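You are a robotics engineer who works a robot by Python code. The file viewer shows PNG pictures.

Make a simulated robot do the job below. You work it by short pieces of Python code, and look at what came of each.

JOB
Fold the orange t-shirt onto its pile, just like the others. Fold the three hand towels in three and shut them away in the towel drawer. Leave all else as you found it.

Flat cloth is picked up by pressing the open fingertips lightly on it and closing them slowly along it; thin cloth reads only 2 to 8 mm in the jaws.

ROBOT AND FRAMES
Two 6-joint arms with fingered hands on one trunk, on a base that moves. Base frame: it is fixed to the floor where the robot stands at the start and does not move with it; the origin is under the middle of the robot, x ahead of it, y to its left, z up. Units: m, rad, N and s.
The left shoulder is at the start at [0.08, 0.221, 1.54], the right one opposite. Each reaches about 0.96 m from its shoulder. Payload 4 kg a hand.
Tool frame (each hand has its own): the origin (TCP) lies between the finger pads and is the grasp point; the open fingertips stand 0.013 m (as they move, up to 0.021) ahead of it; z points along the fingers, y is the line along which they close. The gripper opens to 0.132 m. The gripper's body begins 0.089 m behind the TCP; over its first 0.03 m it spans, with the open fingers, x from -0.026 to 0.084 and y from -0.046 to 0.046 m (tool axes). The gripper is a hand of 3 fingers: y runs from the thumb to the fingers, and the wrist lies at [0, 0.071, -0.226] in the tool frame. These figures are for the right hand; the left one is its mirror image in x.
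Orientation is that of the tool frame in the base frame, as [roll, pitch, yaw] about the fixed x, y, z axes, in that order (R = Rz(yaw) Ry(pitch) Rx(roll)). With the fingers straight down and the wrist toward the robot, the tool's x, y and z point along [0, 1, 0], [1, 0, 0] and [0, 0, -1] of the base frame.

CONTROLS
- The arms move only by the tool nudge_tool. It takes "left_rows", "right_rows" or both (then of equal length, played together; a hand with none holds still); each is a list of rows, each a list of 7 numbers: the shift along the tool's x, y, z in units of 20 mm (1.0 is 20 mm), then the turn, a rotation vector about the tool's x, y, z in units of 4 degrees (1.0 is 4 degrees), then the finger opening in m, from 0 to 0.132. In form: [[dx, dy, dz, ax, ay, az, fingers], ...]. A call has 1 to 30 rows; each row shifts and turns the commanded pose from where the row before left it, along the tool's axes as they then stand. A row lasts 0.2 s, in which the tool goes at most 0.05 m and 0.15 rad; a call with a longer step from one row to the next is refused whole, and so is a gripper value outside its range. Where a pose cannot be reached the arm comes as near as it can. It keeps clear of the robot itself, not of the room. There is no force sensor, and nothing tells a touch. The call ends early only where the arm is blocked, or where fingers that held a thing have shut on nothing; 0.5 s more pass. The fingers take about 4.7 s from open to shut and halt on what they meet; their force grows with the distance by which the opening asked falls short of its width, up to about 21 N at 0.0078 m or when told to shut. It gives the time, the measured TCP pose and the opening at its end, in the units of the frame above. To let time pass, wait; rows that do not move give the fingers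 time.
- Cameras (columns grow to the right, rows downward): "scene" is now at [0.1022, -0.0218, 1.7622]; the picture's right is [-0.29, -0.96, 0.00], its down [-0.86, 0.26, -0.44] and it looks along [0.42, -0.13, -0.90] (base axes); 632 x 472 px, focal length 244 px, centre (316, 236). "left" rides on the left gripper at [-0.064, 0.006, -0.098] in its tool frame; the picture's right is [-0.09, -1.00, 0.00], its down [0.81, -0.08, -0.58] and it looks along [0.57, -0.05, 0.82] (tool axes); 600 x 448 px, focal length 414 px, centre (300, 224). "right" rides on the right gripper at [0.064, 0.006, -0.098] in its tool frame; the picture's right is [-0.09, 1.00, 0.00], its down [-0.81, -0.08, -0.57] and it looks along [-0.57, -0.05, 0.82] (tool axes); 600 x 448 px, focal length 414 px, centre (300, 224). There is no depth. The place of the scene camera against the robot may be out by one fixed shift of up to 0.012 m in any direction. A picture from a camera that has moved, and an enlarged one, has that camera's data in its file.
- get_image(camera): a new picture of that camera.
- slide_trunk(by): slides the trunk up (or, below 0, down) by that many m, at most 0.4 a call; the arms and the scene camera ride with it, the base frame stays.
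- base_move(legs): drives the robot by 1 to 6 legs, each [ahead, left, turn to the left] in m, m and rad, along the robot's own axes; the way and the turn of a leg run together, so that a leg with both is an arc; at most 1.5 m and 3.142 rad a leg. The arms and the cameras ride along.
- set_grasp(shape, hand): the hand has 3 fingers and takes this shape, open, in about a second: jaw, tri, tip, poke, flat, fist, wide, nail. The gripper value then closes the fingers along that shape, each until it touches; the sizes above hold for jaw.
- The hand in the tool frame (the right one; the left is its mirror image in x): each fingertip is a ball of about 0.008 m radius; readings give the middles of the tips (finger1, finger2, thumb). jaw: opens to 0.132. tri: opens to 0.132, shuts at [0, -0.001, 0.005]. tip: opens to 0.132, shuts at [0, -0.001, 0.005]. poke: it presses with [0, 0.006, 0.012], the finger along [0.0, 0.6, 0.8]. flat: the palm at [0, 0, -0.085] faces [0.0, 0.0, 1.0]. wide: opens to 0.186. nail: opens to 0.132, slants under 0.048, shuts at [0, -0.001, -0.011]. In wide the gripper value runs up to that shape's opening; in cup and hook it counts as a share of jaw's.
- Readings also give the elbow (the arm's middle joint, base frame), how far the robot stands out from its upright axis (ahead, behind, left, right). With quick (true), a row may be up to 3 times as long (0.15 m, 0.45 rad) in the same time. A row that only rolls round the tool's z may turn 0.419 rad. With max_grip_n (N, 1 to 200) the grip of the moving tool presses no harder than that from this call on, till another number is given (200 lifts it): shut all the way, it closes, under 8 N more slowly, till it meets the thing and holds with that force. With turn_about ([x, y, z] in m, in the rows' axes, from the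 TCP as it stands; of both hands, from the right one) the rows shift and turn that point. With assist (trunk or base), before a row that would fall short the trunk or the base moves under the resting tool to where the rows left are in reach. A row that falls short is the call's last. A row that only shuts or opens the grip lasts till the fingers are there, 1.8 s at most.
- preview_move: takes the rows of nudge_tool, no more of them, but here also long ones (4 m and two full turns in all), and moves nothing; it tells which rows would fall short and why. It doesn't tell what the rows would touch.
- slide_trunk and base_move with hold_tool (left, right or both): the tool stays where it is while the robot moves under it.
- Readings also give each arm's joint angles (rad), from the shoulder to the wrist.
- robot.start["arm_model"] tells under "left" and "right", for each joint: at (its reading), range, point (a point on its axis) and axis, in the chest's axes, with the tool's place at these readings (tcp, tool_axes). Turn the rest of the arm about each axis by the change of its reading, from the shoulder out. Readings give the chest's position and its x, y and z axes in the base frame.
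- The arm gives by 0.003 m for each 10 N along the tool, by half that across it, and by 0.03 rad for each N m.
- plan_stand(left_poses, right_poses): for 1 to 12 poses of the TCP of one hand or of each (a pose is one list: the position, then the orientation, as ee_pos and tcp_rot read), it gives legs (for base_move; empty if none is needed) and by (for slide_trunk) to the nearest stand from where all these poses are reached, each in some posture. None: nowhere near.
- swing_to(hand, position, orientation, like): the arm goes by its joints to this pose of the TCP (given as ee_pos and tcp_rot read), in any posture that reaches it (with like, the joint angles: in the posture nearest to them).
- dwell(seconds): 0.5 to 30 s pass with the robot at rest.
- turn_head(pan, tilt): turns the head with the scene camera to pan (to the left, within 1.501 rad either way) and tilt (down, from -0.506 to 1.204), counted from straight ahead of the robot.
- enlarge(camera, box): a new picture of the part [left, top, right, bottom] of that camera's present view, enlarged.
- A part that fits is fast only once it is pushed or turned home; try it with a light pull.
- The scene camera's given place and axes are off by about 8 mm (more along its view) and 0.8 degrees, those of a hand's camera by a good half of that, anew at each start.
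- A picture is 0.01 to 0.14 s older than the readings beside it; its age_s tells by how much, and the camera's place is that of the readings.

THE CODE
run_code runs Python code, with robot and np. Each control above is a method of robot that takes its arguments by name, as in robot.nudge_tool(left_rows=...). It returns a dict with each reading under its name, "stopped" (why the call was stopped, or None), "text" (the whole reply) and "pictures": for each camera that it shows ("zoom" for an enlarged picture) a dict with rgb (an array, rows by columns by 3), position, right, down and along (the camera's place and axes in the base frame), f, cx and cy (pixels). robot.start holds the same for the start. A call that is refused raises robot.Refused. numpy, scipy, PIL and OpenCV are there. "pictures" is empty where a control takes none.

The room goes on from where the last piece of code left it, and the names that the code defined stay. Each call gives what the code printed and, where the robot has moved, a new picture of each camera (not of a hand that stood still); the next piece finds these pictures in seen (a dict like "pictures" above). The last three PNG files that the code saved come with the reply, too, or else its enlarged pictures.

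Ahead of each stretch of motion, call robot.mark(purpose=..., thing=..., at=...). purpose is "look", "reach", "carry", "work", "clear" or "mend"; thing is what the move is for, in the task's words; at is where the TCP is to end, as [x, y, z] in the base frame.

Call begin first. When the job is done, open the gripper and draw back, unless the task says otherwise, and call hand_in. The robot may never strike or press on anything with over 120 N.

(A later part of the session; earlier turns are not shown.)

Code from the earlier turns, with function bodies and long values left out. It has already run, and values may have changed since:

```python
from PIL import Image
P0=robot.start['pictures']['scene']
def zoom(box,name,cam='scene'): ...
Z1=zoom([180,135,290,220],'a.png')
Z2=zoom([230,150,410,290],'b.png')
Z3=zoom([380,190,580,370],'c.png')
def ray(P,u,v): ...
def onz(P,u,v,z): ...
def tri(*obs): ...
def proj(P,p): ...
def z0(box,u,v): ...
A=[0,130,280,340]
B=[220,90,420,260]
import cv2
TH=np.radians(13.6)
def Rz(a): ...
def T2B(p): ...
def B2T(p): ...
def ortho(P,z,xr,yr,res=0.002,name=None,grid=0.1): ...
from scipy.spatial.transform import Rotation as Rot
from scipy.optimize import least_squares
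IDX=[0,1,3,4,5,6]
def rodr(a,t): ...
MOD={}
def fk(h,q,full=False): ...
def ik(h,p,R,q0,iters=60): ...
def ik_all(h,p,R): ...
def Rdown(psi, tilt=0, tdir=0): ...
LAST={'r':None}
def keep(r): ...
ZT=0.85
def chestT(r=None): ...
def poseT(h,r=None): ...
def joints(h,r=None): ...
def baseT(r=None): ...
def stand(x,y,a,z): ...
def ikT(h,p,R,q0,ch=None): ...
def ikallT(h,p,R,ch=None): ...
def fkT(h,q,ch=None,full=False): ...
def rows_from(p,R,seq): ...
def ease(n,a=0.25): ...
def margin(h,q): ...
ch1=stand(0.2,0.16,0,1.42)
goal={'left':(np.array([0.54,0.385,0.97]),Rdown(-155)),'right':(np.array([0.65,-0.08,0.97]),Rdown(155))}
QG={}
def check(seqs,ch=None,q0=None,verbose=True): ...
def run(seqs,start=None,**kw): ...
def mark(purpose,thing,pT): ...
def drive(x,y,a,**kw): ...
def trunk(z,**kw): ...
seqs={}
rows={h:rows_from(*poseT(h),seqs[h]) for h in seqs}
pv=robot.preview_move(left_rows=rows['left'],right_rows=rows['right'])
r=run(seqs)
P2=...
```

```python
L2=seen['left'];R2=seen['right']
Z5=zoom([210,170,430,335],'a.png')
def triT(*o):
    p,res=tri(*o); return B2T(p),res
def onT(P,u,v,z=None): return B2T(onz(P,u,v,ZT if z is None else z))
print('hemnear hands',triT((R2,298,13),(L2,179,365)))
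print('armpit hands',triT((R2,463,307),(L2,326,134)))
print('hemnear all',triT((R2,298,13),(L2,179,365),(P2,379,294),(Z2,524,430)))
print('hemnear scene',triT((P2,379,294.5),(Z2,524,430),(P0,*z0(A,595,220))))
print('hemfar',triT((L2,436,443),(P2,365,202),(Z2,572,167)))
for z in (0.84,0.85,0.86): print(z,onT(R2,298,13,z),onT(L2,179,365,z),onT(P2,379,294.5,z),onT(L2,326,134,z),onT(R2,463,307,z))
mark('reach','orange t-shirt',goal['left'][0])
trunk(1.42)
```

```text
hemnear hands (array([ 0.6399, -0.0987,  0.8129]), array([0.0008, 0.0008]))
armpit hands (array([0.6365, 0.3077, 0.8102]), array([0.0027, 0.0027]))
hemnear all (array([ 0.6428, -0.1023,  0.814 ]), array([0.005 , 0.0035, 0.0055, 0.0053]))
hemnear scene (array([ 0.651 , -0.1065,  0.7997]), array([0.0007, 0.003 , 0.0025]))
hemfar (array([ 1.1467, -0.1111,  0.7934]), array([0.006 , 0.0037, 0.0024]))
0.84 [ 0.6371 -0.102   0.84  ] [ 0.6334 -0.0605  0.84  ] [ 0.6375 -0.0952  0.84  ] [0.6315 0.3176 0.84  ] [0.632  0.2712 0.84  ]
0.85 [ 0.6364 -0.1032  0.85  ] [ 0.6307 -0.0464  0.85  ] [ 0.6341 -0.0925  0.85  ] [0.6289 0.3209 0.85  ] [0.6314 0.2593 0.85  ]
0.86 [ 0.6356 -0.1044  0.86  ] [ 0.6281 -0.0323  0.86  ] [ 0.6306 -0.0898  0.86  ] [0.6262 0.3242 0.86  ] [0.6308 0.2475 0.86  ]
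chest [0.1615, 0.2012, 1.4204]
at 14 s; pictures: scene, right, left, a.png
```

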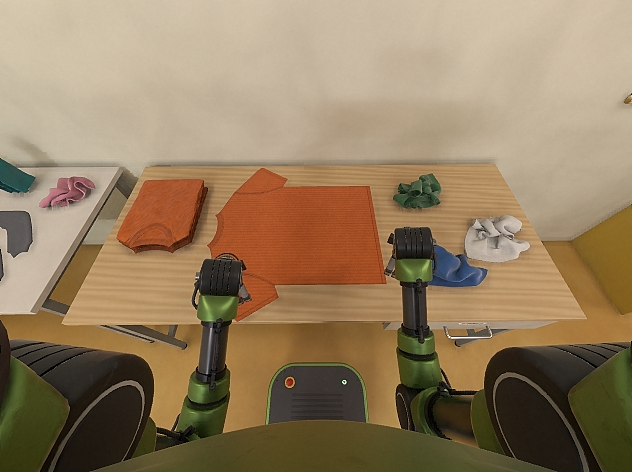

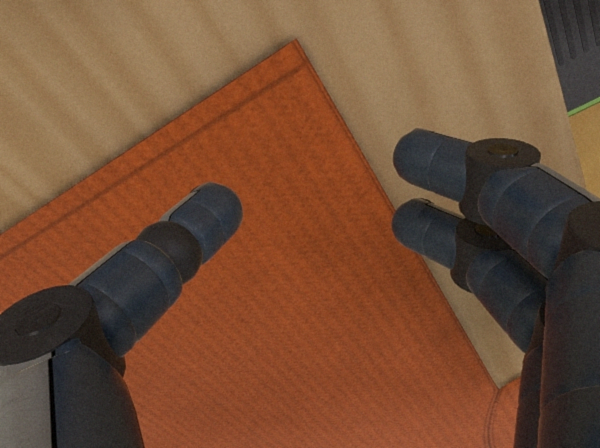

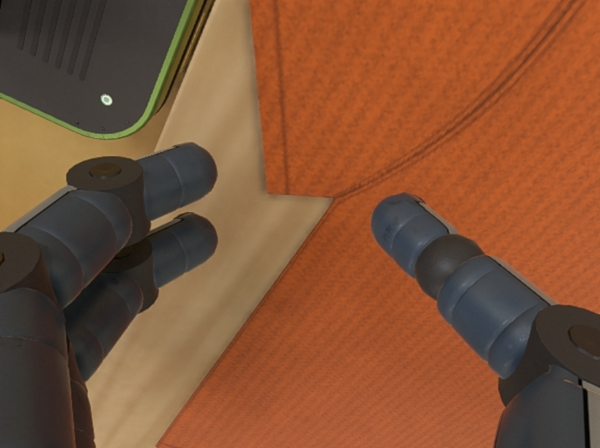

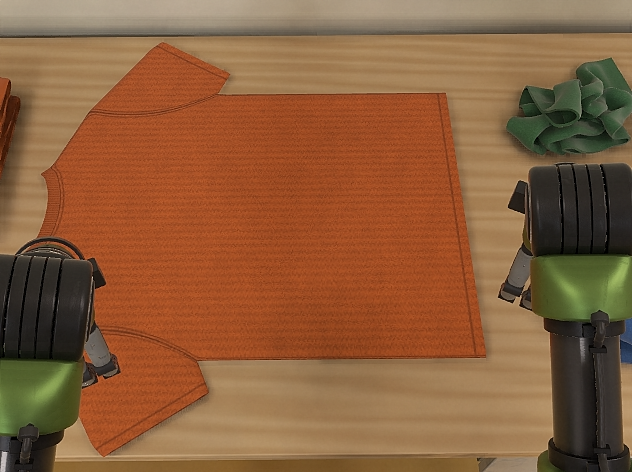

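```python
L3=seen['left'];R3=seen['right'];P3=seen['scene']
ZT=0.81
obs=[ # name, cam type, picture, u, v
('hn','s',P0,*z0(A,595,220)),('hf','s',P0,*z0(A,506,59)),('stn','s',P0,*z0(A,342,421)),('stf','s',P0,*z0(A,259,111)),('sln','s',P0,*z0(A,407,339)),('slf','s',P0,*z0(A,328,112)),('an','s',P0,*z0(A,390,322)),('af','s',P0,*z0(A,326,131)),('cf','s',P0,*z0(A,195,253)),('cn','s',P0,*z0(A,207,320)),
('FR','s',P0,*z0(B,540,273)),('BR','s',P0,*z0(B,314,26)),
('hn','s',Z2,524,430),('hf','s',Z2,572,167),('stn','s',Z2,108,404),('stf','s',Z2,292,54),('sln','s',Z2,227,379),('slf','s',Z2,348,97),('an','s',Z2,226,348),('af','s',Z2,331,113),('cf','s',Z2,136,145),('cn','s',Z2,94,211),('FR','s',Z3,526,451),('BR','s',Z3,435,48),
('hn','s',Z5,486,357),('hf','s',Z5,445,93),('stn','s',Z5,103,456),('stf','s',Z5,163,42),('sln','s',Z5,209,393),('slf','s',Z5,230,74),('an','s',Z5,198,360),('af','s',Z5,218,95),('cf','s',Z5,41,174),
('hn','s',P3,386,283),('hf','s',P3,370,186),('stf','s',P3,263,168),('FR','s',P3,587,318),('BR','s',P3,496,164),('FR','s',P2,557,326),('BR','s',P2,481,180),
('hn','r',R2,298,12),('an','r',R2,463,307),('hn','r',R3,297,39),('an','r',R3,499,389),
('hn','l',L2,179,365),('an','l',L2,326,134),('sln','l',L2,274,130),('hf','l',L2,436,443),('an','l',L3,333,198),('sln','l',L3,266,193),('hn','l',L3,157,444)]
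def corr(P,x):
    Rc=np.c_[P['right'],P['down'],P['along']]; U,_,Vt=np.linalg.svd(Rc); Rc=U@Vt
    Q=dict(P); Q['position']=P['position']+Rc@x[:3]; Rn=Rc@Rot.from_rotvec(x[3:]).as_matrix(); Q['right'],Q['down'],Q['along']=Rn.T; return Q
def bundle(obs,extra=None):
    names=sorted({o[0] for o in obs}); x0=np.zeros(19+2*len(names)); x0[18]=ZT
    for i,n in enumerate(names):
        o=[o for o in obs if o[0]==n][0]; x0[19+2*i:21+2*i]=onz(o[2],o[3],o[4],ZT)[:2]
    ci={'s':0,'l':6,'r':12}
    def f(x):
        res=[]
        for n,c,P,u,v in obs:
            i=names.index(n); p=np.r_[x[19+2*i:21+2*i],x[18]]; Q=corr(P,x[ci[c]:ci[c]+6])
            sg=max(1.2,P['f']*0.002) if c!='s' else max(0.6,P['f']*0.002)
            res+=list((proj(Q,p)-[u,v])/sg)
        res+=list(x[0:3]/0.007)+list(x[3:6]/0.01)+list(x[6:9]/0.003)+list(x[9:12]/0.006)+list(x[12:15]/0.003)+list(x[15:18]/0.006)
        return np.array(res)
    s=least_squares(f,x0); x=s.x; cov=np.linalg.inv(s.jac.T@s.jac)
    print('z',x[18],'+-',np.sqrt(cov[18,18]),'rms',np.sqrt(np.mean(s.fun**2))); print(x[:6],x[6:12],x[12:18])
    return x,{n:B2T(np.r_[x[19+2*i:21+2*i],x[18]]) for i,n in enumerate(names)},s
x,PT,s_=bundle(obs)
for k,v in PT.items(): print(k,v)
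print(np.round(s_.fun[:2*len(obs)].reshape(-1,2),1).T)
CAL={'scene':x[:6],'left':x[6:12],'right':x[12:18]}
```

```text
z 0.8037217951832707 +- 0.0027835062615389344 rms 0.7211333051198235
[-0.0019  0.0032 -0.0022  0.0053  0.0001  0.0017] [ 0.0045  0.0002  0.0005 -0.0055  0.0089  0.0083] [-0.0088  0.0016  0.0005  0.0016 -0.013   0.0021]
BR [ 1.2893 -0.7708  0.8037]
FR [ 0.5163 -0.7634  0.8037]
af [1.1459 0.3032 0.8037]
an [0.6498 0.3065 0.8037]
cf [0.9765 0.5902 0.8037]
cn [0.8226 0.591  0.8037]
hf [ 1.1432 -0.1071  0.8037]
hn [ 0.6507 -0.1048  0.8037]
slf [1.1956 0.2857 0.8037]
sln [0.6037 0.2863 0.8037]
stf [1.277  0.4157 0.8037]
stn [0.5217 0.423  0.8037]
[[ 0.8  0.2  0.3  0.4  1.   0.5 -0.2 -0.  -0.1  0.  -1.   0.3 -1.  -0.5 -0.1 -0.3 -0.2 -0.2 -0.7 -0.6 -0.2  0.1 -0.6 -0.6 -0.   0.1 -0.4  0.2  0.5
  -0.4 -0.4  0.4  0.4  1.  -0.9 -0.7  0.7 -1.   1.6  1.5  0.  -0.1 -0.4 -0.4  0.6 -0.8  0.2 -0.3  0.4  0.3  0.1]
 [ 0.2 -0.2 -0.6 -0.7 -0.5 -0.3  0.3 -0.3  0.4  0.1 -0.3 -1.2 -0.4  0.2 -0.3  0.1  0.2  0.2 -0.2  0.5 -0.3 -0.1 -2.  -0.6 -0.2  0.1  0.5  0.5  0.3
  -0.1  0.9 -0.3 -0.1  1.1 -0.1 -0.4  1.  -0.3  1.1  1.7 -0.8  0.3  0.6  0.1 -1.8  0.5 -0.2  1.3  0.2 -0.4  0.6]]
at 14 s; pictures: none, as the robot has not moved
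```

```python
def tipsB(h,r=None):
    r=r or LAST['r']; R=Rot.from_euler('xyz',r[h+'_tcp_rot']).as_matrix(); return [np.array(r[h+'_ee_pos'])+R@np.array(t) for t in r[h+'_fingertips']]
ims=[]
for h,P in (('left',L3),('right',R3)):
    im=cv2.resize(P['rgb'][100:300,100:500],None,fx=3,fy=3,interpolation=cv2.INTER_CUBIC); im=np.clip(im*1.6,0,255).astype(np.uint8)
    for Q,col in ((P,(255,255,0)),(corr(P,CAL[h]),(0,255,0))):
        for t in tipsB(h):
            u=proj(Q,t); d=np.linalg.norm(t-Q['position']); cv2.circle(im,(int((u[0]-100)*3),int((u[1]-100)*3)),int(3*414*0.008/d),col,1)
    ims.append(im)
Image.fromarray(np.vstack(ims)).save('a.png')
```

```text
at 14 s; pictures: a.png
```

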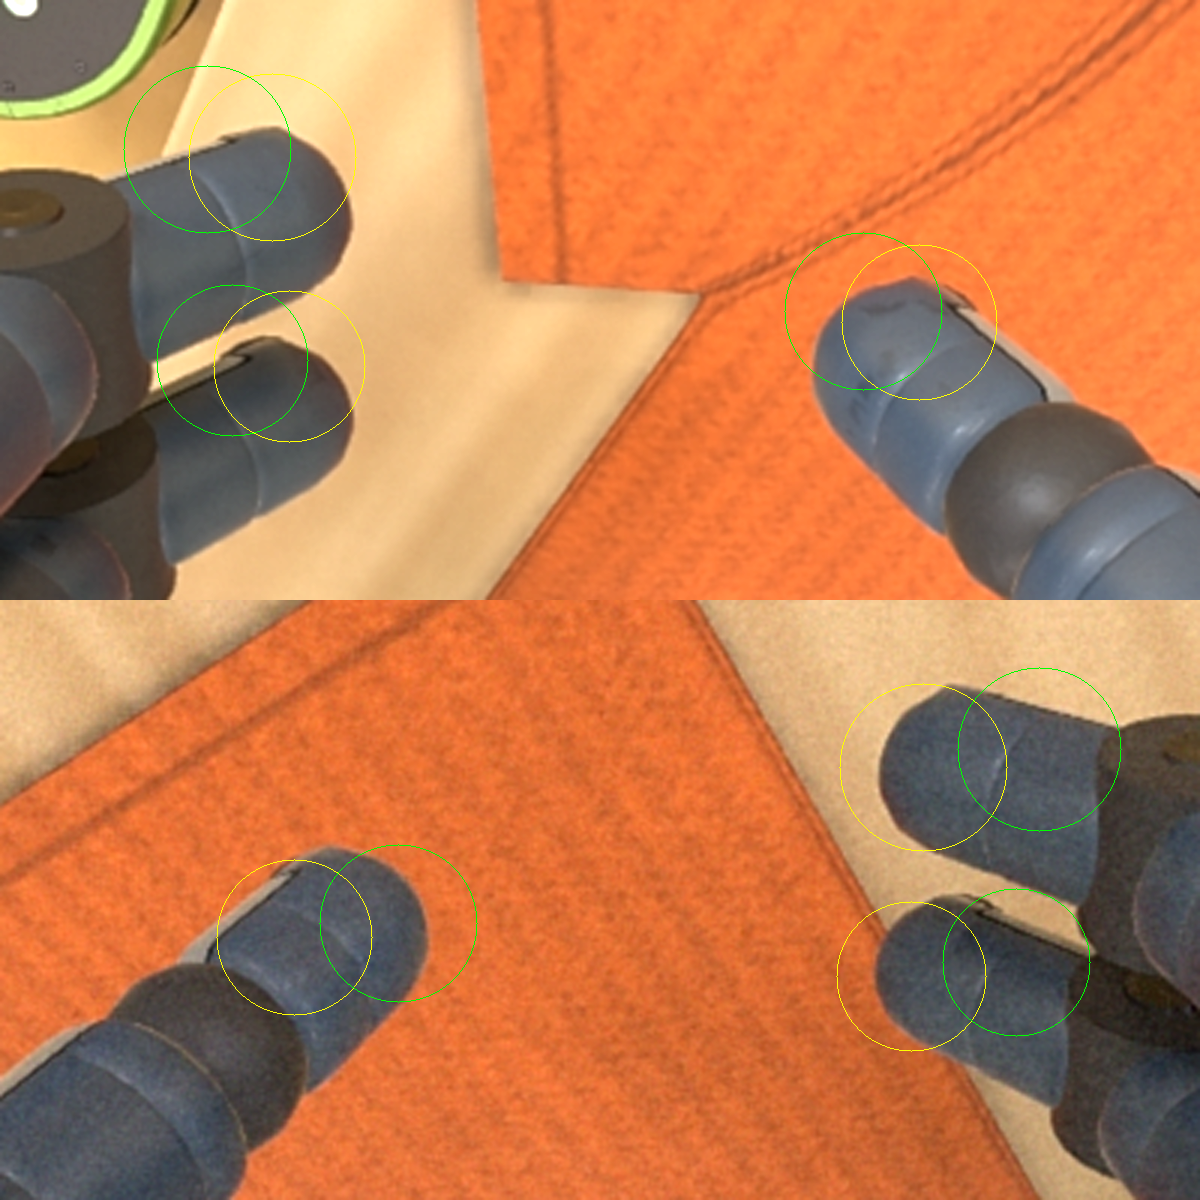

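```python
fixed=[]
for c,P,h,uv in (('l',L3,'left',[(190,169.3),(193.3,237.7),(397.3,218.7)]),('r',R3,'right',[(420.7,156),(416.7,223.7),(216.7,209)])):
    for t,u in zip(tipsB(h),uv): fixed.append((c,P,t,np.array(u))); print(proj(P,t),u)
def bundle(obs):
    names=sorted({o[0] for o in obs}); N=25; x0=np.zeros(N+2*len(names)); x0[18]=ZT
    for i,n in enumerate(names):
        o=[o for o in obs if o[0]==n][0]; x0[N+2*i:N+2+2*i]=onz(o[2],o[3],o[4],ZT)[:2]
    ci={'s':0,'l':6,'r':12}
    def f(x):
        res=[]
        for n,c,P,u,v in obs:
            i=names.index(n); p=np.r_[x[N+2*i:N+2+2*i],x[18]]; Q=corr(P,x[ci[c]:ci[c]+6])
            if c=='s':
                Q['position']=Q['position']+x[19:22]
                if P['position'][0]<0.15: p=Rz(x[24])@p+np.r_[x[22:24],0]
            sg=max(1.2,P['f']*0.002) if c!='s' else max(0.6,P['f']*0.002)
            res+=list((proj(Q,p)-[u,v])/sg)
        for c,P,t,u in fixed: res+=list((proj(corr(P,x[ci[c]:ci[c]+6]),t)-u)/2.5)
        res+=list(x[0:3]/0.006)+list(x[3:6]/0.01)+list(x[6:9]/0.003)+list(x[9:12]/0.006)+list(x[12:15]/0.003)+list(x[15:18]/0.006)+list(x[19:22]/0.005)+list(x[22:25]/0.003)
        return np.array(res)
    s=least_squares(f,x0); x=s.x; cov=np.linalg.inv(s.jac.T@s.jac)
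    print('z',x[18],'+-',np.sqrt(cov[18,18]),'rms',np.sqrt(np.mean(s.fun**2))); print(x[:6],x[6:12],x[12:18],x[19:25])
    return x,{n:B2T(np.r_[x[N+2*i:N+2+2*i],x[18]]) for i,n in enumerate(names)},s
x,PT,s_=bundle(obs)
for k,v in PT.items(): print(k,v)
print(np.round(s_.fun[:2*len(obs)+12].reshape(-1,2),1).T)
CAL={'scene':x[:6],'left':x[6:12],'right':x[12:18]}; SH=x[19:22]
```

```text
[190.9483 152.5966] (190, 169.3)
[196.6307 222.0441] (193.3, 237.7)
[406.4475 207.6095] (397.3, 218.7)
[407.7873 155.9106] (420.7, 156)
[403.733  225.5522] (416.7, 223.7)
[198.2504 212.4772] (216.7, 209)
z 0.8044228041053947 +- 0.0018184694511660206 rms 0.6007750441213641
[-0.0011 -0.0017 -0.0005  0.0021 -0.001   0.001 ] [ 0.0008 -0.0046 -0.003  -0.0059  0.0058  0.0068] [-0.0033  0.0009 -0.0021  0.0027 -0.0093  0.0023] [-0.0106 -0.0005  0.0006 -0.0023  0.0002 -0.0018]
BR [ 1.2801 -0.7643  0.8044]
FR [ 0.5102 -0.7607  0.8044]
af [1.1363 0.3062 0.8044]
an [0.6424 0.3093 0.8044]
cf [0.9672 0.5928 0.8044]
cn [0.8139 0.5936 0.8044]
hf [ 1.1339 -0.1033  0.8044]
hn [ 0.6438 -0.1031  0.8044]
slf [1.1857 0.2888 0.8044]
sln [0.5964 0.289  0.8044]
stf [1.2665 0.4186 0.8044]
stn [0.5136 0.4252 0.8044]
[[ 0.8  0.2  0.2  0.6  0.6  0.5 -0.6 -0.1 -0.  -0.1 -0.8  0.3 -0.3 -0.   0.1  0.2 -0.   0.2 -0.5 -0.3  0.1  0.3 -0.3 -0.2  0.1 -0.1 -0.3 -0.   0.3
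  -0.7 -0.7  0.1  0.3  1.2 -1.1 -0.9  0.2 -1.3  1.1  1.1  0.1 -0.3  0.2 -0.4  0.8 -0.7  0.2 -0.3  0.  -0.1  0.1 -0.8  0.4  0.6  0.5  0.1 -0.7]
 [ 0.2 -0.1 -0.3 -0.5 -0.3 -0.1  0.5 -0.1  0.6  0.3 -0.2 -1.3  0.1  0.5 -0.1  0.1  0.2  0.2 -0.2  0.6 -0.4 -0.2 -0.8  0.1 -0.8 -0.1  0.2  0.5 -0.3
  -0.2  0.3 -0.4 -0.2  0.6 -0.1 -0.4  0.5 -0.5  0.4  1.4 -0.6  0.3  0.6 -0.2 -1.6  0.4 -0.2  1.2  0.2 -0.3  0.7 -0.1 -1.1  0.5 -0.6 -0.1  0.8]]
at 14 s; pictures: none, as the robot has not moved
```

```python
ZT=0.8044
def fix(P,cam='scene'):
    Q=corr(P,CAL[cam])
    if cam=='scene': Q['position']=Q['position']+Rz(np.radians(baseT()[2]))@SH
    return Q
def zoom(box,name=None,cam='scene'):
    r=robot.enlarge(camera=cam,box=[float(b) for b in box]); z=r['pictures']['zoom']
    if name: Image.fromarray(z['rgb']).save(name)
    return fix(z,cam)
def shot(cam='scene',name=None):
    z=robot.get_image(camera=cam)['pictures'][cam]
    if name: Image.fromarray(z['rgb']).save(name)
    return fix(z,cam)
def zoomT(xr,yr,z=None,name=None,cam='scene'):
    P=shot(cam); z=ZT if z is None else z
    uv=np.array([proj(P,T2B([a,b,z])) for a in xr for b in yr]); H,W=P['rgb'].shape[:2]
    return zoom([max(0,uv[:,0].min()),max(0,uv[:,1].min()),min(W,uv[:,0].max()),min(H,uv[:,1].max())],name,cam)
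Z6=zoom([105,165,225,265],'a.png')
Z7=zoom([190,150,400,330],'b.png')
```

```text
at 14 s; pictures: a.png, b.png
```

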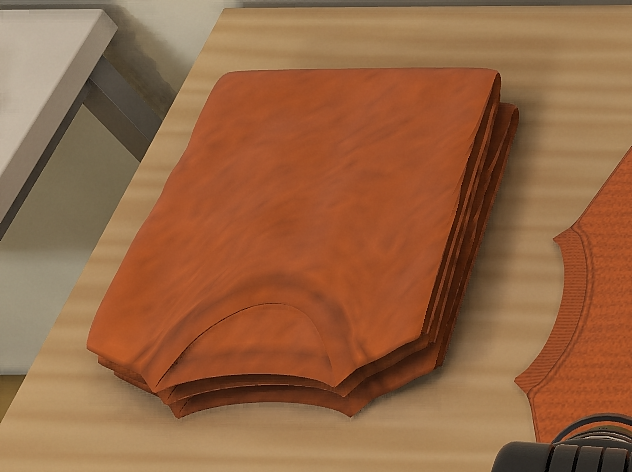

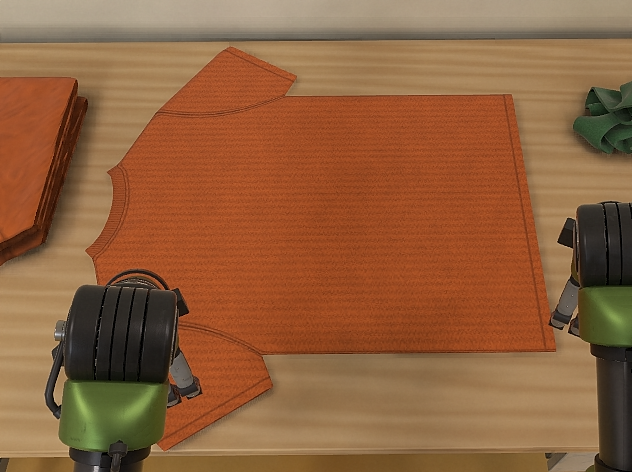

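```python
Z1f=fix(Z1)
for n,a,b in (('top collar R',(281,392),(333,387)),('top collar L',(141,359),(156,391)),('top shoulder R',(360,370),(421,335)),('top shoulder L',(102,313),(87,347)),('top far R',(486,165),(497,71)),('top far L',(266,119),(224,73)),('bot collar R',(283,424),(351,416)),('bot collar L',(151,390),(177,418)),('bot sh R',(367,403),(441,365))):
    print(n,triT((Z1f,*a),(Z6,*b)))
_=ortho(Z6,0.855,(0.7,1.3),(0.5,1.05),0.001,'a.png')
```

```text
top collar R (array([0.7841, 0.7157, 0.8473]), array([0.0012, 0.0012]))
top collar L (array([0.7875, 0.8681, 0.8385]), array([0.0013, 0.0013]))
top shoulder R (array([0.8432, 0.6685, 0.8321]), array([0.0004, 0.0004]))
top shoulder L (array([0.8337, 0.9456, 0.8338]), array([0.0001, 0.0001]))
top far R (array([1.1165, 0.6551, 0.8695]), array([0.0003, 0.0003]))
top far L (array([1.154 , 0.9473, 0.8344]), array([0.0002, 0.0002]))
bot collar R (array([0.7858, 0.7294, 0.7955]), array([0.0007, 0.0007]))
bot collar L (array([0.7872, 0.8776, 0.7931]), array([0.0002, 0.0002]))
bot sh R (array([0.8394, 0.6699, 0.7891]), array([0.0003, 0.0003]))
at 14 s; pictures: a.png
```

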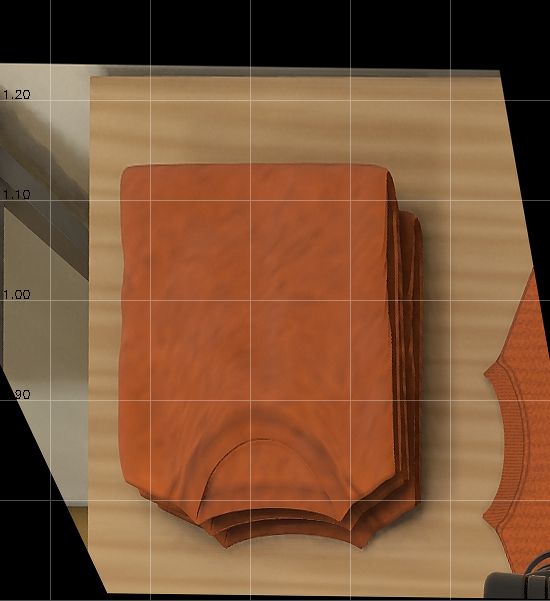

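```python
def slerpR(Ra,Rb,s): return Ra@Rot.from_rotvec(Rot.from_matrix(Ra.T@Rb).as_rotvec()*s).as_matrix()
def line(a,b,n,e=0.25):
    return [(a[0]+(b[0]-a[0])*s,slerpR(a[1],b[1],s),a[2]+(b[2]-a[2])*s) for s in (ease(n,e) if n>2 else np.arange(1,n+1)/n)]
CMD={}
def now(h,g=None):
    p,R=poseT(h); return (p,R,LAST['r'][h+'_gripper_width'] if g is None else g)
V=lambda *a: np.array(a,float)
tg={'left':(V(0.560,0.412,0.826),Rdown(-152),0.045),'right':(V(0.678,-0.076,0.826),Rdown(160),0.045)}
seqs={h:line(now(h,0.045),tg[h],7) for h in tg}
ok,_=check(seqs)
if ok:
    mark('reach','orange t-shirt',tg['left'][0]); r=run(seqs); print(r['text'])
```

```text
left n 7 ikerr 0.0000 maxstep 0.09 margins [1.76 0.7  0.14 2.5  0.54 0.34] min|j6| 1.03
right n 7 ikerr 0.0000 maxstep 0.08 margins [1.82 1.01 0.34 2.56 0.54 0.26] min|j6| 1.06
left at [0.5592 0.4118 0.8253] err mm [-0.8 -0.2 -0.7] rot 0.003 w 0.0456 t 16.2
right at [ 0.6782 -0.076   0.8257] err mm [ 0.2 -0.  -0.3] rot 0.005 w 0.046 t 16.2
time_s: 16.2
left_ee_pos: [0.4467, 0.5317, 0.8253]
left_tcp_rot: [-3.14, -0.002, -0.845]
left_gripper_width: 0.0456
left_shape: jaw
left_fingertips: [[-0.0118, 0.0303, 0.0043], [0.012, 0.0309, 0.0051], [0.0003, -0.0319, 0.0046]]
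left_joint angles: [0.017, -0.463, 0.0, 2.094, -0.356, -1.019, -2.567]
left_elbow: [0.059, 0.402, 1.068]
right_ee_pos: [0.6771, 0.0856, 0.8257]
right_tcp_rot: [3.142, 0.003, -1.686]
right_gripper_width: 0.046
right_shape: jaw
right_fingertips: [[0.0124, 0.0306, 0.0045], [-0.0115, 0.0309, 0.0052], [-0.0004, -0.0304, 0.0042]]
right_joint angles: [-0.047, -0.136, 0.0, 1.84, -0.279, -1.059, -2.697]
right_elbow: [0.274, 0.0, 1.044]
left joints allow a turn about the tool's z of: [0.175, -1.396]
right joints allow a turn about the tool's z of: [1.571, -0.175]
trunk travel left (down, up): [-0.673, 0.167]
robot x, y, heading: [0.1623, 0.201, 0.227]
stands out: [0.55, 0.29, 0.34, 0.31]
chest position: [0.161, 0.2011, 1.4204]
chest axes: [[0.9746, 0.2238, -0.001], [-0.2238, 0.9746, 0.0], [0.0009, 0.0002, 1.0]]
head pan, tilt: [0.0, 1.0]
at 16 s; pictures: scene, right, left
```

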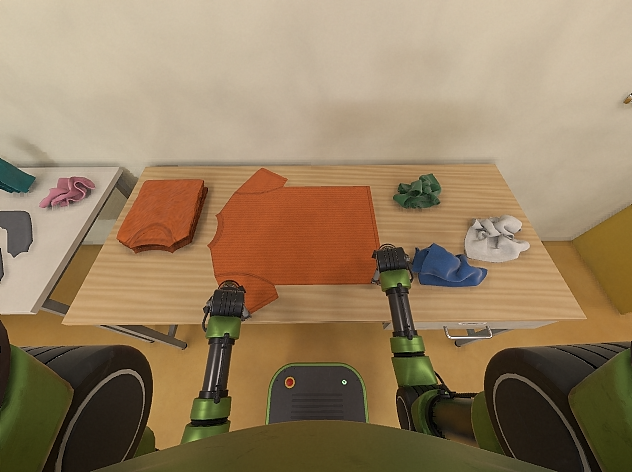

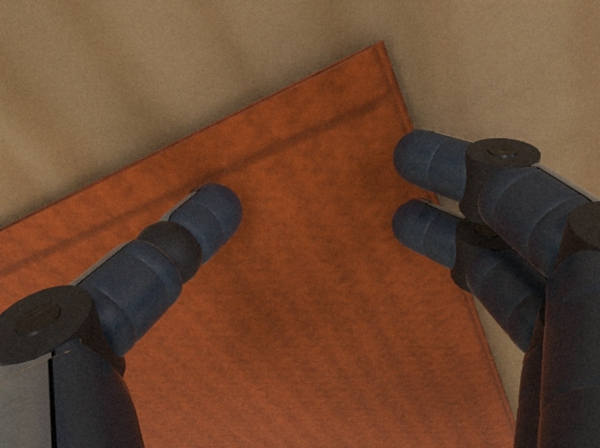

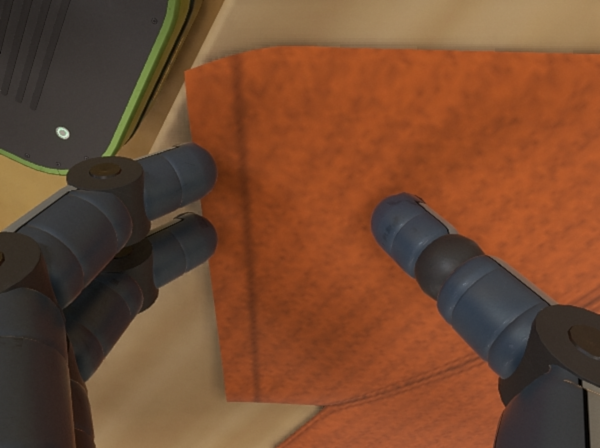

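```python
L4=fix(seen['left'],'left');R4=fix(seen['right'],'right')
fl=lambda P:fix(P,'left'); fr=lambda P:fix(P,'right')
print(triT((R4,383,41),(fr(R3),297,39),(fr(R2),298,12),(fl(L3),157,444),(fl(L2),179,365)))
print(triT((L4,226,401),(fl(L3),266,193),(fl(L2),274,130)))
print(triT((L4,323,406),(fl(L3),333,198),(fl(L2),326,134)))
print(onT(R4,383,41),onT(L4,226,401),onT(L4,323,406),onT(L4,185,71))
for h in ('left','right'): print([B2T(t) for t in tipsB(h)])
```

```text
(array([ 0.6437, -0.104 ,  0.8049]), array([0.0013, 0.0005, 0.0014, 0.0017, 0.002 ]))
(array([0.5965, 0.2898, 0.8063]), array([0.0009, 0.0003, 0.0006]))
(array([0.6424, 0.31  , 0.8047]), array([0.    , 0.0004, 0.0004]))
[ 0.6437 -0.1053  0.8044] [0.5986 0.2871 0.8044] [0.6427 0.3095 0.8044] [0.5143 0.4256 0.8044]
[array([0.5269, 0.408 , 0.8209]), array([0.5376, 0.3867, 0.8202]), array([0.5875, 0.4265, 0.8208])]
[array([ 0.6452, -0.0771,  0.8212]), array([ 0.6532, -0.0545,  0.8205]), array([ 0.7069, -0.0861,  0.8215])]
at 16 s; pictures: none, as the robot has not moved
```

```python
tg={'left':(V(0.561,0.412,0.8145),Rdown(-152),0.045),'right':(V(0.682,-0.076,0.8145),Rdown(160),0.045)}
seqs={h:line(now(h,0.045),tg[h],3) for h in tg}
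mark('reach','orange t-shirt',tg['left'][0]); r=run(seqs)
for h in ('left','right'): print(r[h+'_fingertips'],[B2T(t) for t in tipsB(h)])
```

```text
left at [0.5611 0.4118 0.8158] err mm [ 0.1 -0.2  1.3] rot 0.002 w 0.046 t 17.5
right at [ 0.6811 -0.0762  0.8156] err mm [-0.9 -0.2  1.1] rot 0.006 w 0.046 t 17.5
[[-0.0118, 0.0303, 0.0043], [0.012, 0.0309, 0.0051], [0.0003, -0.0319, 0.0046]] [array([0.5288, 0.408 , 0.8115]), array([0.5394, 0.3867, 0.8107]), array([0.5894, 0.4265, 0.8112])]
[[0.0124, 0.0306, 0.0045], [-0.0115, 0.0309, 0.0052], [-0.0004, -0.0304, 0.0042]] [array([ 0.6481, -0.0776,  0.8111]), array([ 0.6559, -0.055 ,  0.8103]), array([ 0.7098, -0.0861,  0.8114])]
at 17 s; pictures: scene, right, left
```

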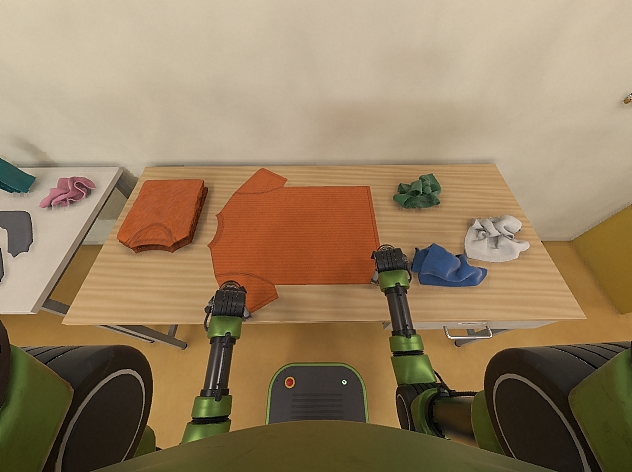

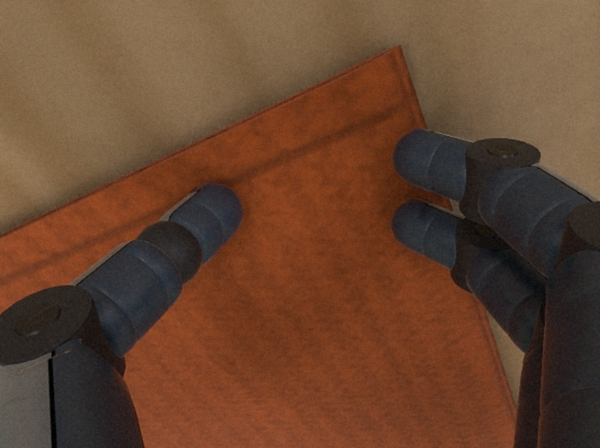

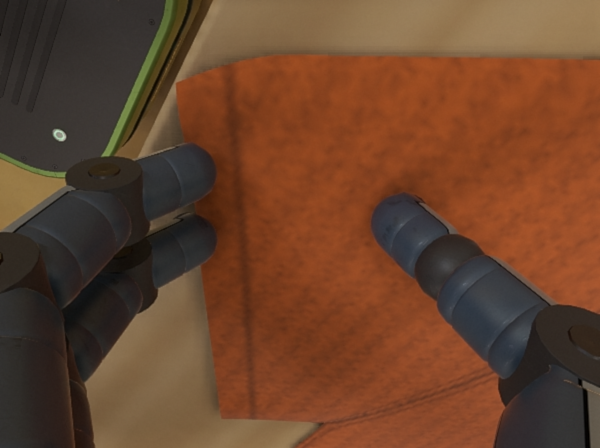

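```python
r=keep(robot.nudge_tool(left_rows=[[0,0,0.075,0,0,0,0.045]],right_rows=[[0,0,0.075,0,0,0,0.045]]))
for h in ('left','right'): print(poseT(h)[0],r[h+'_fingertips'])
def closerows(w0,n,shift=0.0,dz=0.0):
    return [[0,shift/n/0.02,dz/n/0.02,0,0,0,float(max(0,w0*(1-(i+1)/n)))] for i in range(n)]+[[0,0,0,0,0,0,0]]
mark('work','orange t-shirt',tg['left'][0])
r=keep(robot.nudge_tool(left_rows=closerows(0.045,10,-0.018),right_rows=closerows(0.045,10,-0.018)))
for h in ('left','right'): print(poseT(h)[0],r[h+'_gripper_width'],r[h+'_fingertips'])
```

```text
[0.5607 0.4117 0.816 ] [[-0.0118, 0.0303, 0.0043], [0.0121, 0.0307, 0.0041], [0.0003, -0.0319, 0.0046]]
[ 0.6813 -0.0762  0.8157] [[0.0124, 0.0306, 0.0045], [-0.0115, 0.0309, 0.0052], [-0.0004, -0.0304, 0.0042]]
[0.5767 0.4209 0.8137] 0.0072 [[-0.0118, 0.0065, 0.0032], [0.0128, 0.0058, 0.0031], [0.0001, -0.0069, 0.0004]]
[ 0.6979 -0.0817  0.8137] 0.0084 [[0.0115, 0.0071, 0.0029], [-0.0119, 0.0082, 0.0026], [0.0002, -0.0055, 0.0008]]
at 21 s; pictures: scene, right, left
```

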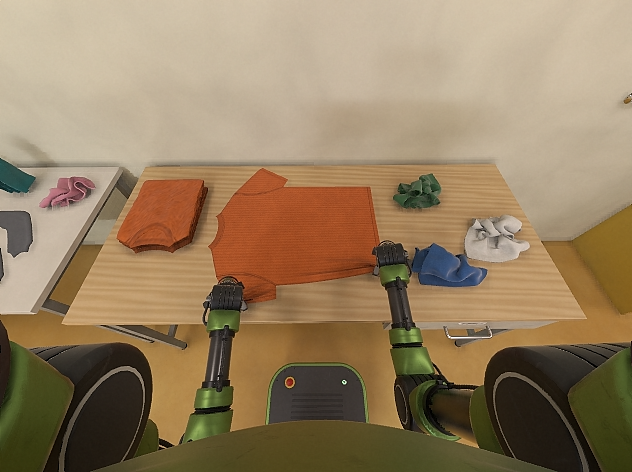

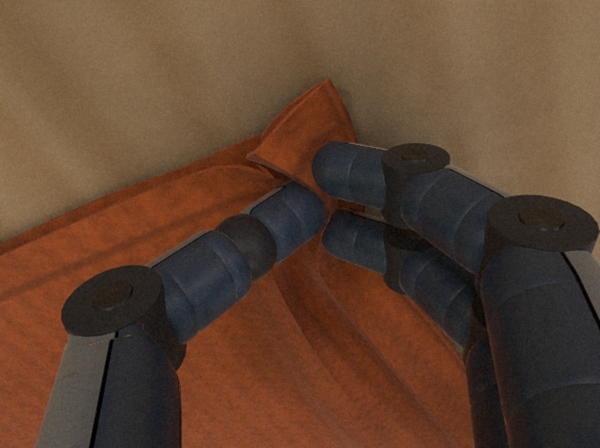

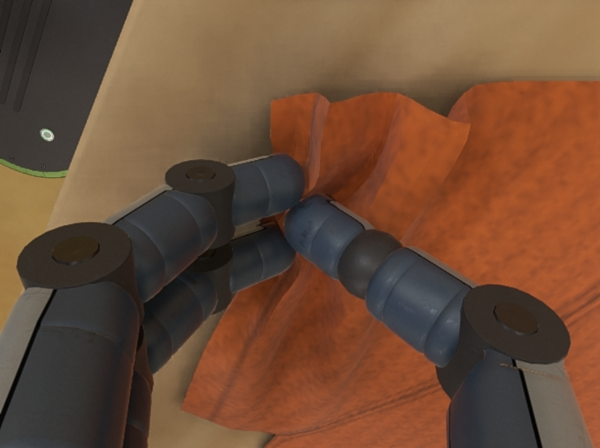

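```python
def bez(pts,s):
    pts=[np.array(p,float) for p in pts]
    while len(pts)>1: pts=[a+(b-a)*s for a,b in zip(pts[:-1],pts[1:])]
    return pts[0]
def curve(a,ctrl,b,n,e=0.25):
    P=[a[0],*ctrl,b[0]]; ss=np.linspace(0,1,200); C=np.array([bez(P,s) for s in ss]); L=np.r_[0,np.cumsum(np.linalg.norm(np.diff(C,axis=0),axis=1))]
    return [(bez(P,np.interp(s*L[-1],L,ss)),slerpR(a[1],b[1],s),a[2]+(b[2]-a[2])*s) for s in ease(n,e)]
seqs={'left':curve(now('left',0),[V(0.60,0.415,0.93)],(V(0.735,0.41,0.975),Rdown(-152),0),10),
      'right':curve(now('right',0),[V(0.70,-0.08,0.86)],(V(0.748,-0.078,0.882),Rdown(160),0),10)}
ok,_=check(seqs)
if ok:
    mark('work','orange t-shirt',seqs['left'][-1][0]); r=run(seqs)
    Z=zoom([180,150,420,335],'a.png')
```

```text
left n 10 ikerr 0.0000 maxstep 0.09 margins [1.82 0.75 0.38 2.53 0.51 0.27] min|j6| 1.02
right n 10 ikerr 0.0000 maxstep 0.03 margins [1.83 1.08 0.75 2.59 0.81 0.25] min|j6| 1.03
left at [0.7357 0.4094 0.9733] err mm [ 0.7 -0.6 -1.7] rot 0.007 w 0.006 t 23.6
right at [ 0.7486 -0.0781  0.881 ] err mm [ 0.6 -0.1 -1. ] rot 0.002 w 0.0082 t 23.6
at 24 s; pictures: scene, right, left, a.png
```

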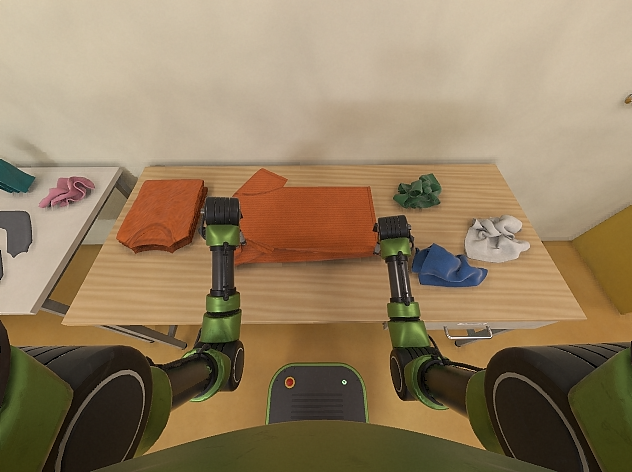

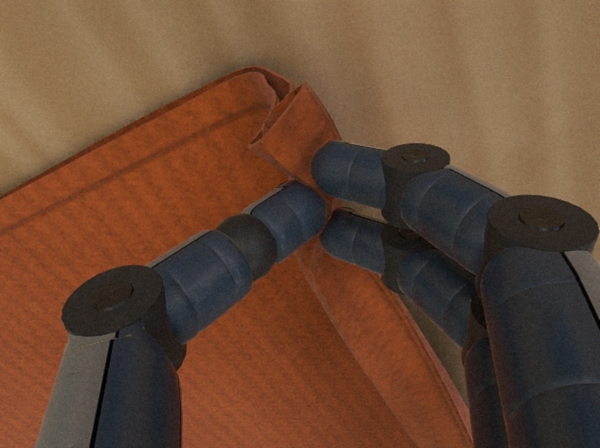

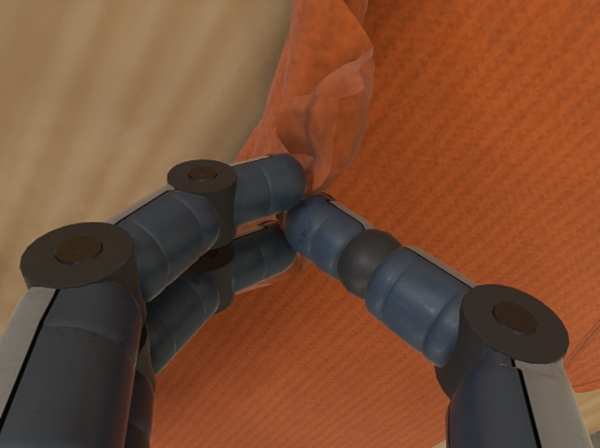

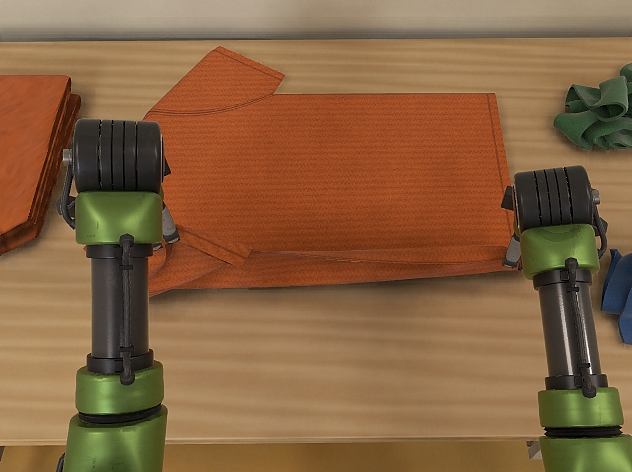

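```python
seqs={'left':curve(now('left',0),[V(0.89,0.41,0.96)],(V(0.925,0.41,0.838),Rdown(-152),0),10),
      'right':curve(now('right',0),[V(0.81,-0.078,0.88)],(V(0.828,-0.078,0.832),Rdown(160,10,180),0),10)}
ok,_=check(seqs)
if ok:
    mark('work','orange t-shirt',seqs['left'][-1][0]); r=run(seqs)
    Z=zoom([180,150,420,335],'a.png'); _=ortho(Z,ZT+0.005,(0.55,1.3),(-0.2,0.7),0.0012,'b.png')
```

```text
left n 10 ikerr 0.0000 maxstep 0.16 margins [1.86 1.29 0.59 2.46 0.52 0.28] min|j6| 0.89
right n 10 ikerr 0.0000 maxstep 0.08 margins [1.83 1.24 0.8  2.61 0.79 0.24] min|j6| 1.14
left at [0.9254 0.4102 0.8388] err mm [0.4 0.2 0.8] rot 0.002 w 0.006 t 26.3
right at [ 0.8281 -0.0784  0.8324] err mm [ 0.1 -0.4  0.4] rot 0.003 w 0.0082 t 26.3
at 26 s; pictures: scene, right, left, a.png, b.png
```

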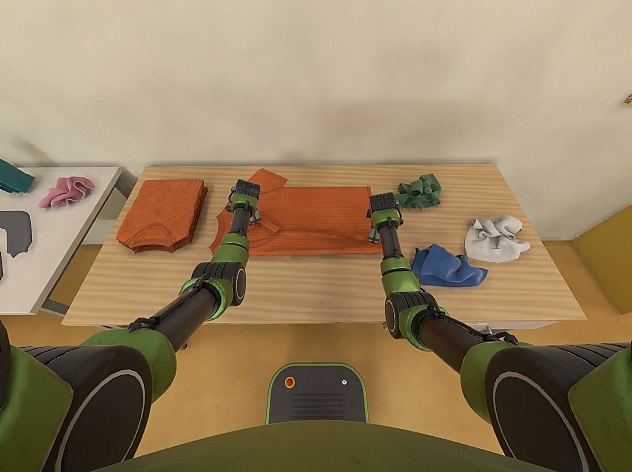

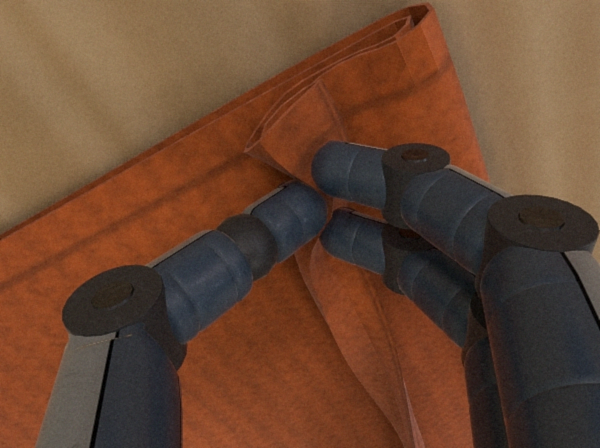

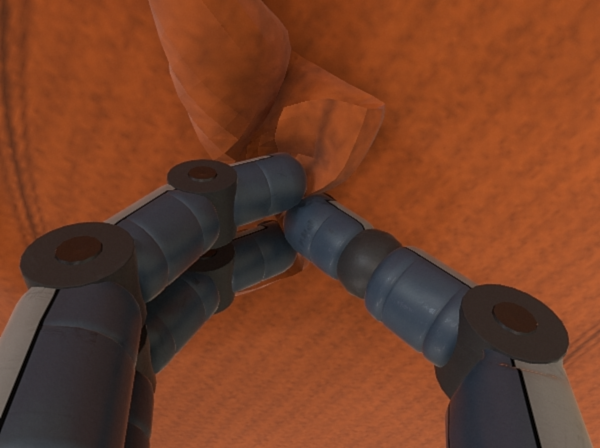

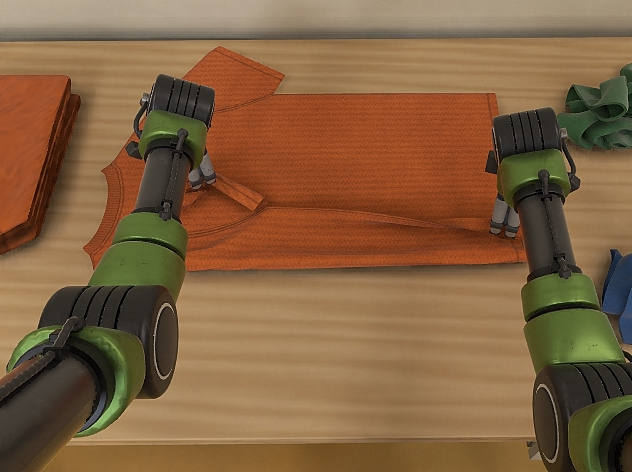

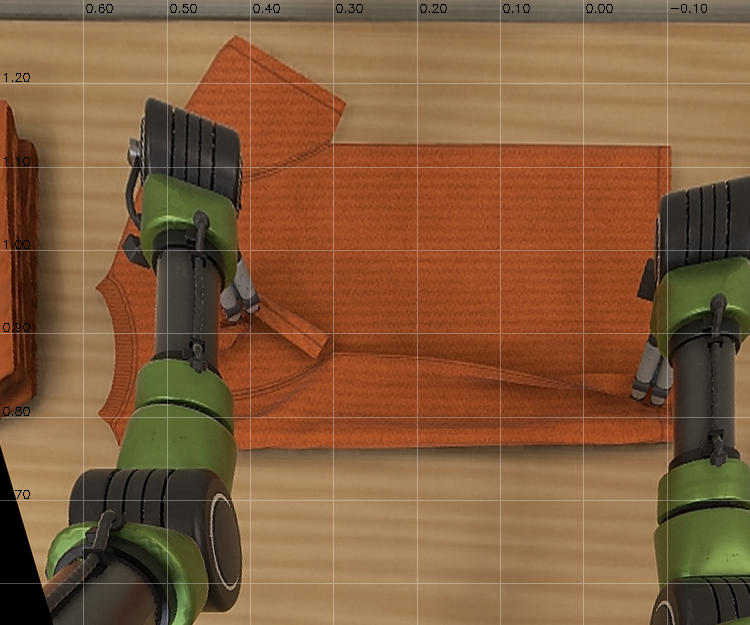

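```python
seqs={}
for h in ('left','right'):
    a=now(h,0.008); b=(a[0]+V(0.016,0,0.002),a[1],0.045); c=(a[0]+V(0.035,0,0.07),a[1],0.045)
    seqs[h]=line(a,b,7,0.01)+line(b,c,4)
ok,_=check(seqs)
if ok:
    mark('clear','orange t-shirt',seqs['left'][-1][0]); r=run(seqs)
    Z=zoom([180,150,420,335],'a.png')
```

```text
left n 11 ikerr 0.0000 maxstep 0.05 margins [1.86 1.47 0.76 2.45 0.99 0.45] min|j6| 0.86
right n 11 ikerr 0.0000 maxstep 0.05 margins [1.84 1.55 1.12 2.61 0.73 0.22] min|j6| 1.12
left at [0.9605 0.4102 0.9084] err mm [ 0.1  0.  -0.4] rot 0.002 w 0.045 t 29.1
right at [ 0.8638 -0.0777  0.9021] err mm [ 0.7  0.7 -0.3] rot 0.000 w 0.0448 t 29.1
at 29 s; pictures: scene, right, left, a.png
```

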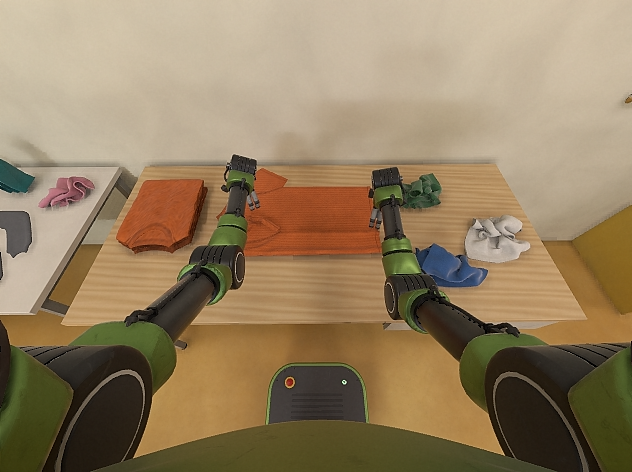

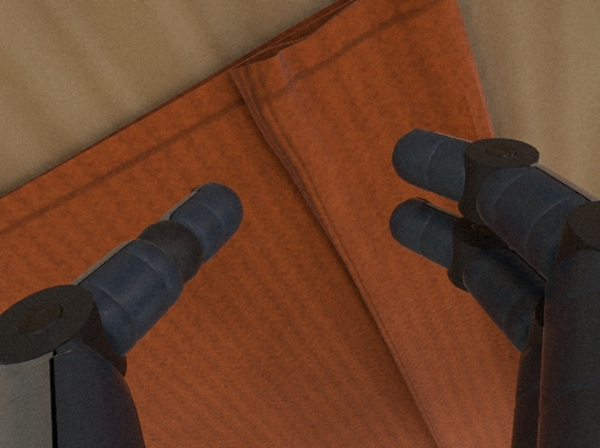

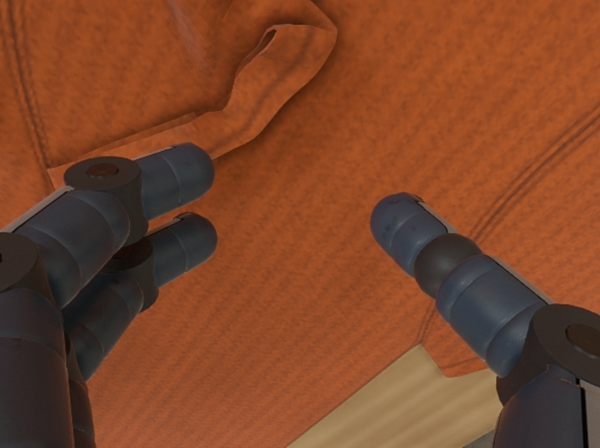

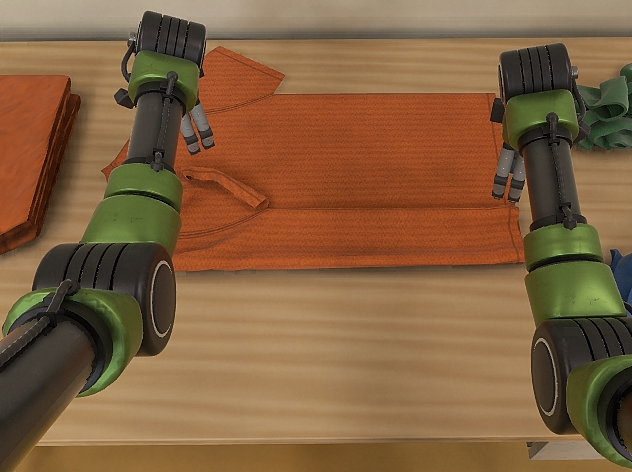

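```python
P=shot()
b=baseT(); c,C=chestT()
print('cam',C.T@(B2T(P['position'])-c))
for u,v in ((316,420),(250,425),(200,435),(150,450),(100,468),(400,424),(450,433),(500,447)):
    print((u,v),[np.round(C.T@(onT(P,u,v,z)-c),3) for z in (1.3,1.1,0.9)])
print('base front',C.T@(onT(P,316,362,0.26)-c))
Ls=corr(robot.start['pictures']['left'],CAL['left']); print('column foot',onz(Ls,543,99,0.26),onz(Ls,585,0,0.26))
def tryst(st,items):
    ch=stand(*st); out=[]
    for h,p,R in items:
        q,e=ikT(h,p,R,joints(h),ch); out.append((h[0],round(e,3),np.round(q,2)))
    print(st); [print('   ',o) for o in out]
for st in ((0.33,0.16,-12,1.2),(0.35,0.16,-12,1.25),(0.35,0.16,-8,1.2)):
    tryst(st,[('left',V(1.217,0.402,0.814),Rdown(148)),('left',V(1.217,0.402,0.814),Rdown(-170)),('right',V(1.10,-0.076,0.814),Rdown(150))])
```

```text
cam [0.1026 0.003  0.2329]
(316, 420) [array([ 0.077,  0.004, -0.12 ]), array([ 0.063,  0.004, -0.32 ]), array([ 0.049,  0.004, -0.52 ])]
(250, 425) [array([ 0.073,  0.079, -0.12 ]), array([ 0.056,  0.122, -0.32 ]), array([ 0.039,  0.166, -0.52 ])]
(200, 435) [array([ 0.064,  0.134, -0.12 ]), array([ 0.042,  0.209, -0.32 ]), array([ 0.02 ,  0.283, -0.52 ])]
(150, 450) [array([ 0.051,  0.186, -0.12 ]), array([ 0.022,  0.29 , -0.32 ]), array([-0.007,  0.393, -0.52 ])]
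(100, 468) [array([ 0.036,  0.234, -0.12 ]), array([-0.001,  0.365, -0.32 ]), array([-0.039,  0.496, -0.52 ])]
(400, 424) [array([ 0.074, -0.093, -0.12 ]), array([ 0.057, -0.147, -0.32 ]), array([ 0.041, -0.202, -0.52 ])]
(450, 433) [array([ 0.065, -0.148, -0.12 ]), array([ 0.044, -0.233, -0.32 ]), array([ 0.023, -0.319, -0.52 ])]
(500, 447) [array([ 0.053, -0.199, -0.12 ]), array([ 0.025, -0.314, -0.32 ]), array([-0.003, -0.429, -0.52 ])]
base front [ 0.2392  0.0049 -1.1595]
column foot [-0.0483  0.1279  0.26  ] [-0.0467 -0.0062  0.26  ]
(0.33, 0.16, -12, 1.2)
    ('l', np.float64(0.313), array([ 0.33,  1.12,  0.55,  0.45, -1.09, -3.  ]))
    ('l', np.float64(0.0), array([ 0.25,  1.07,  0.56, -0.1 , -0.95, -2.98]))
    ('r', np.float64(0.0), array([-0.26,  0.97,  0.76, -0.39, -1.15, -2.52]))
(0.35, 0.16, -12, 1.25)
    ('l', np.float64(0.298), array([ 0.34,  1.18,  0.27,  0.51, -0.92, -3.  ]))
    ('l', np.float64(0.0), array([ 0.25,  0.95,  0.65, -0.11, -0.92, -2.98]))
    ('r', np.float64(0.0), array([-0.26,  0.87,  0.82, -0.4 , -1.11, -2.5 ]))
(0.35, 0.16, -8, 1.2)
    ('l', np.float64(0.284), array([ 0.25,  1.26,  0.26,  0.48, -0.97, -3.  ]))
    ('l', np.float64(0.0), array([ 0.17,  1.03,  0.65, -0.11, -0.99, -2.97]))
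    ('r', np.float64(0.0), array([-0.18,  0.82,  1.05, -0.37, -1.28, -2.57]))
at 29 s; pictures: none, as the robot has not moved
```

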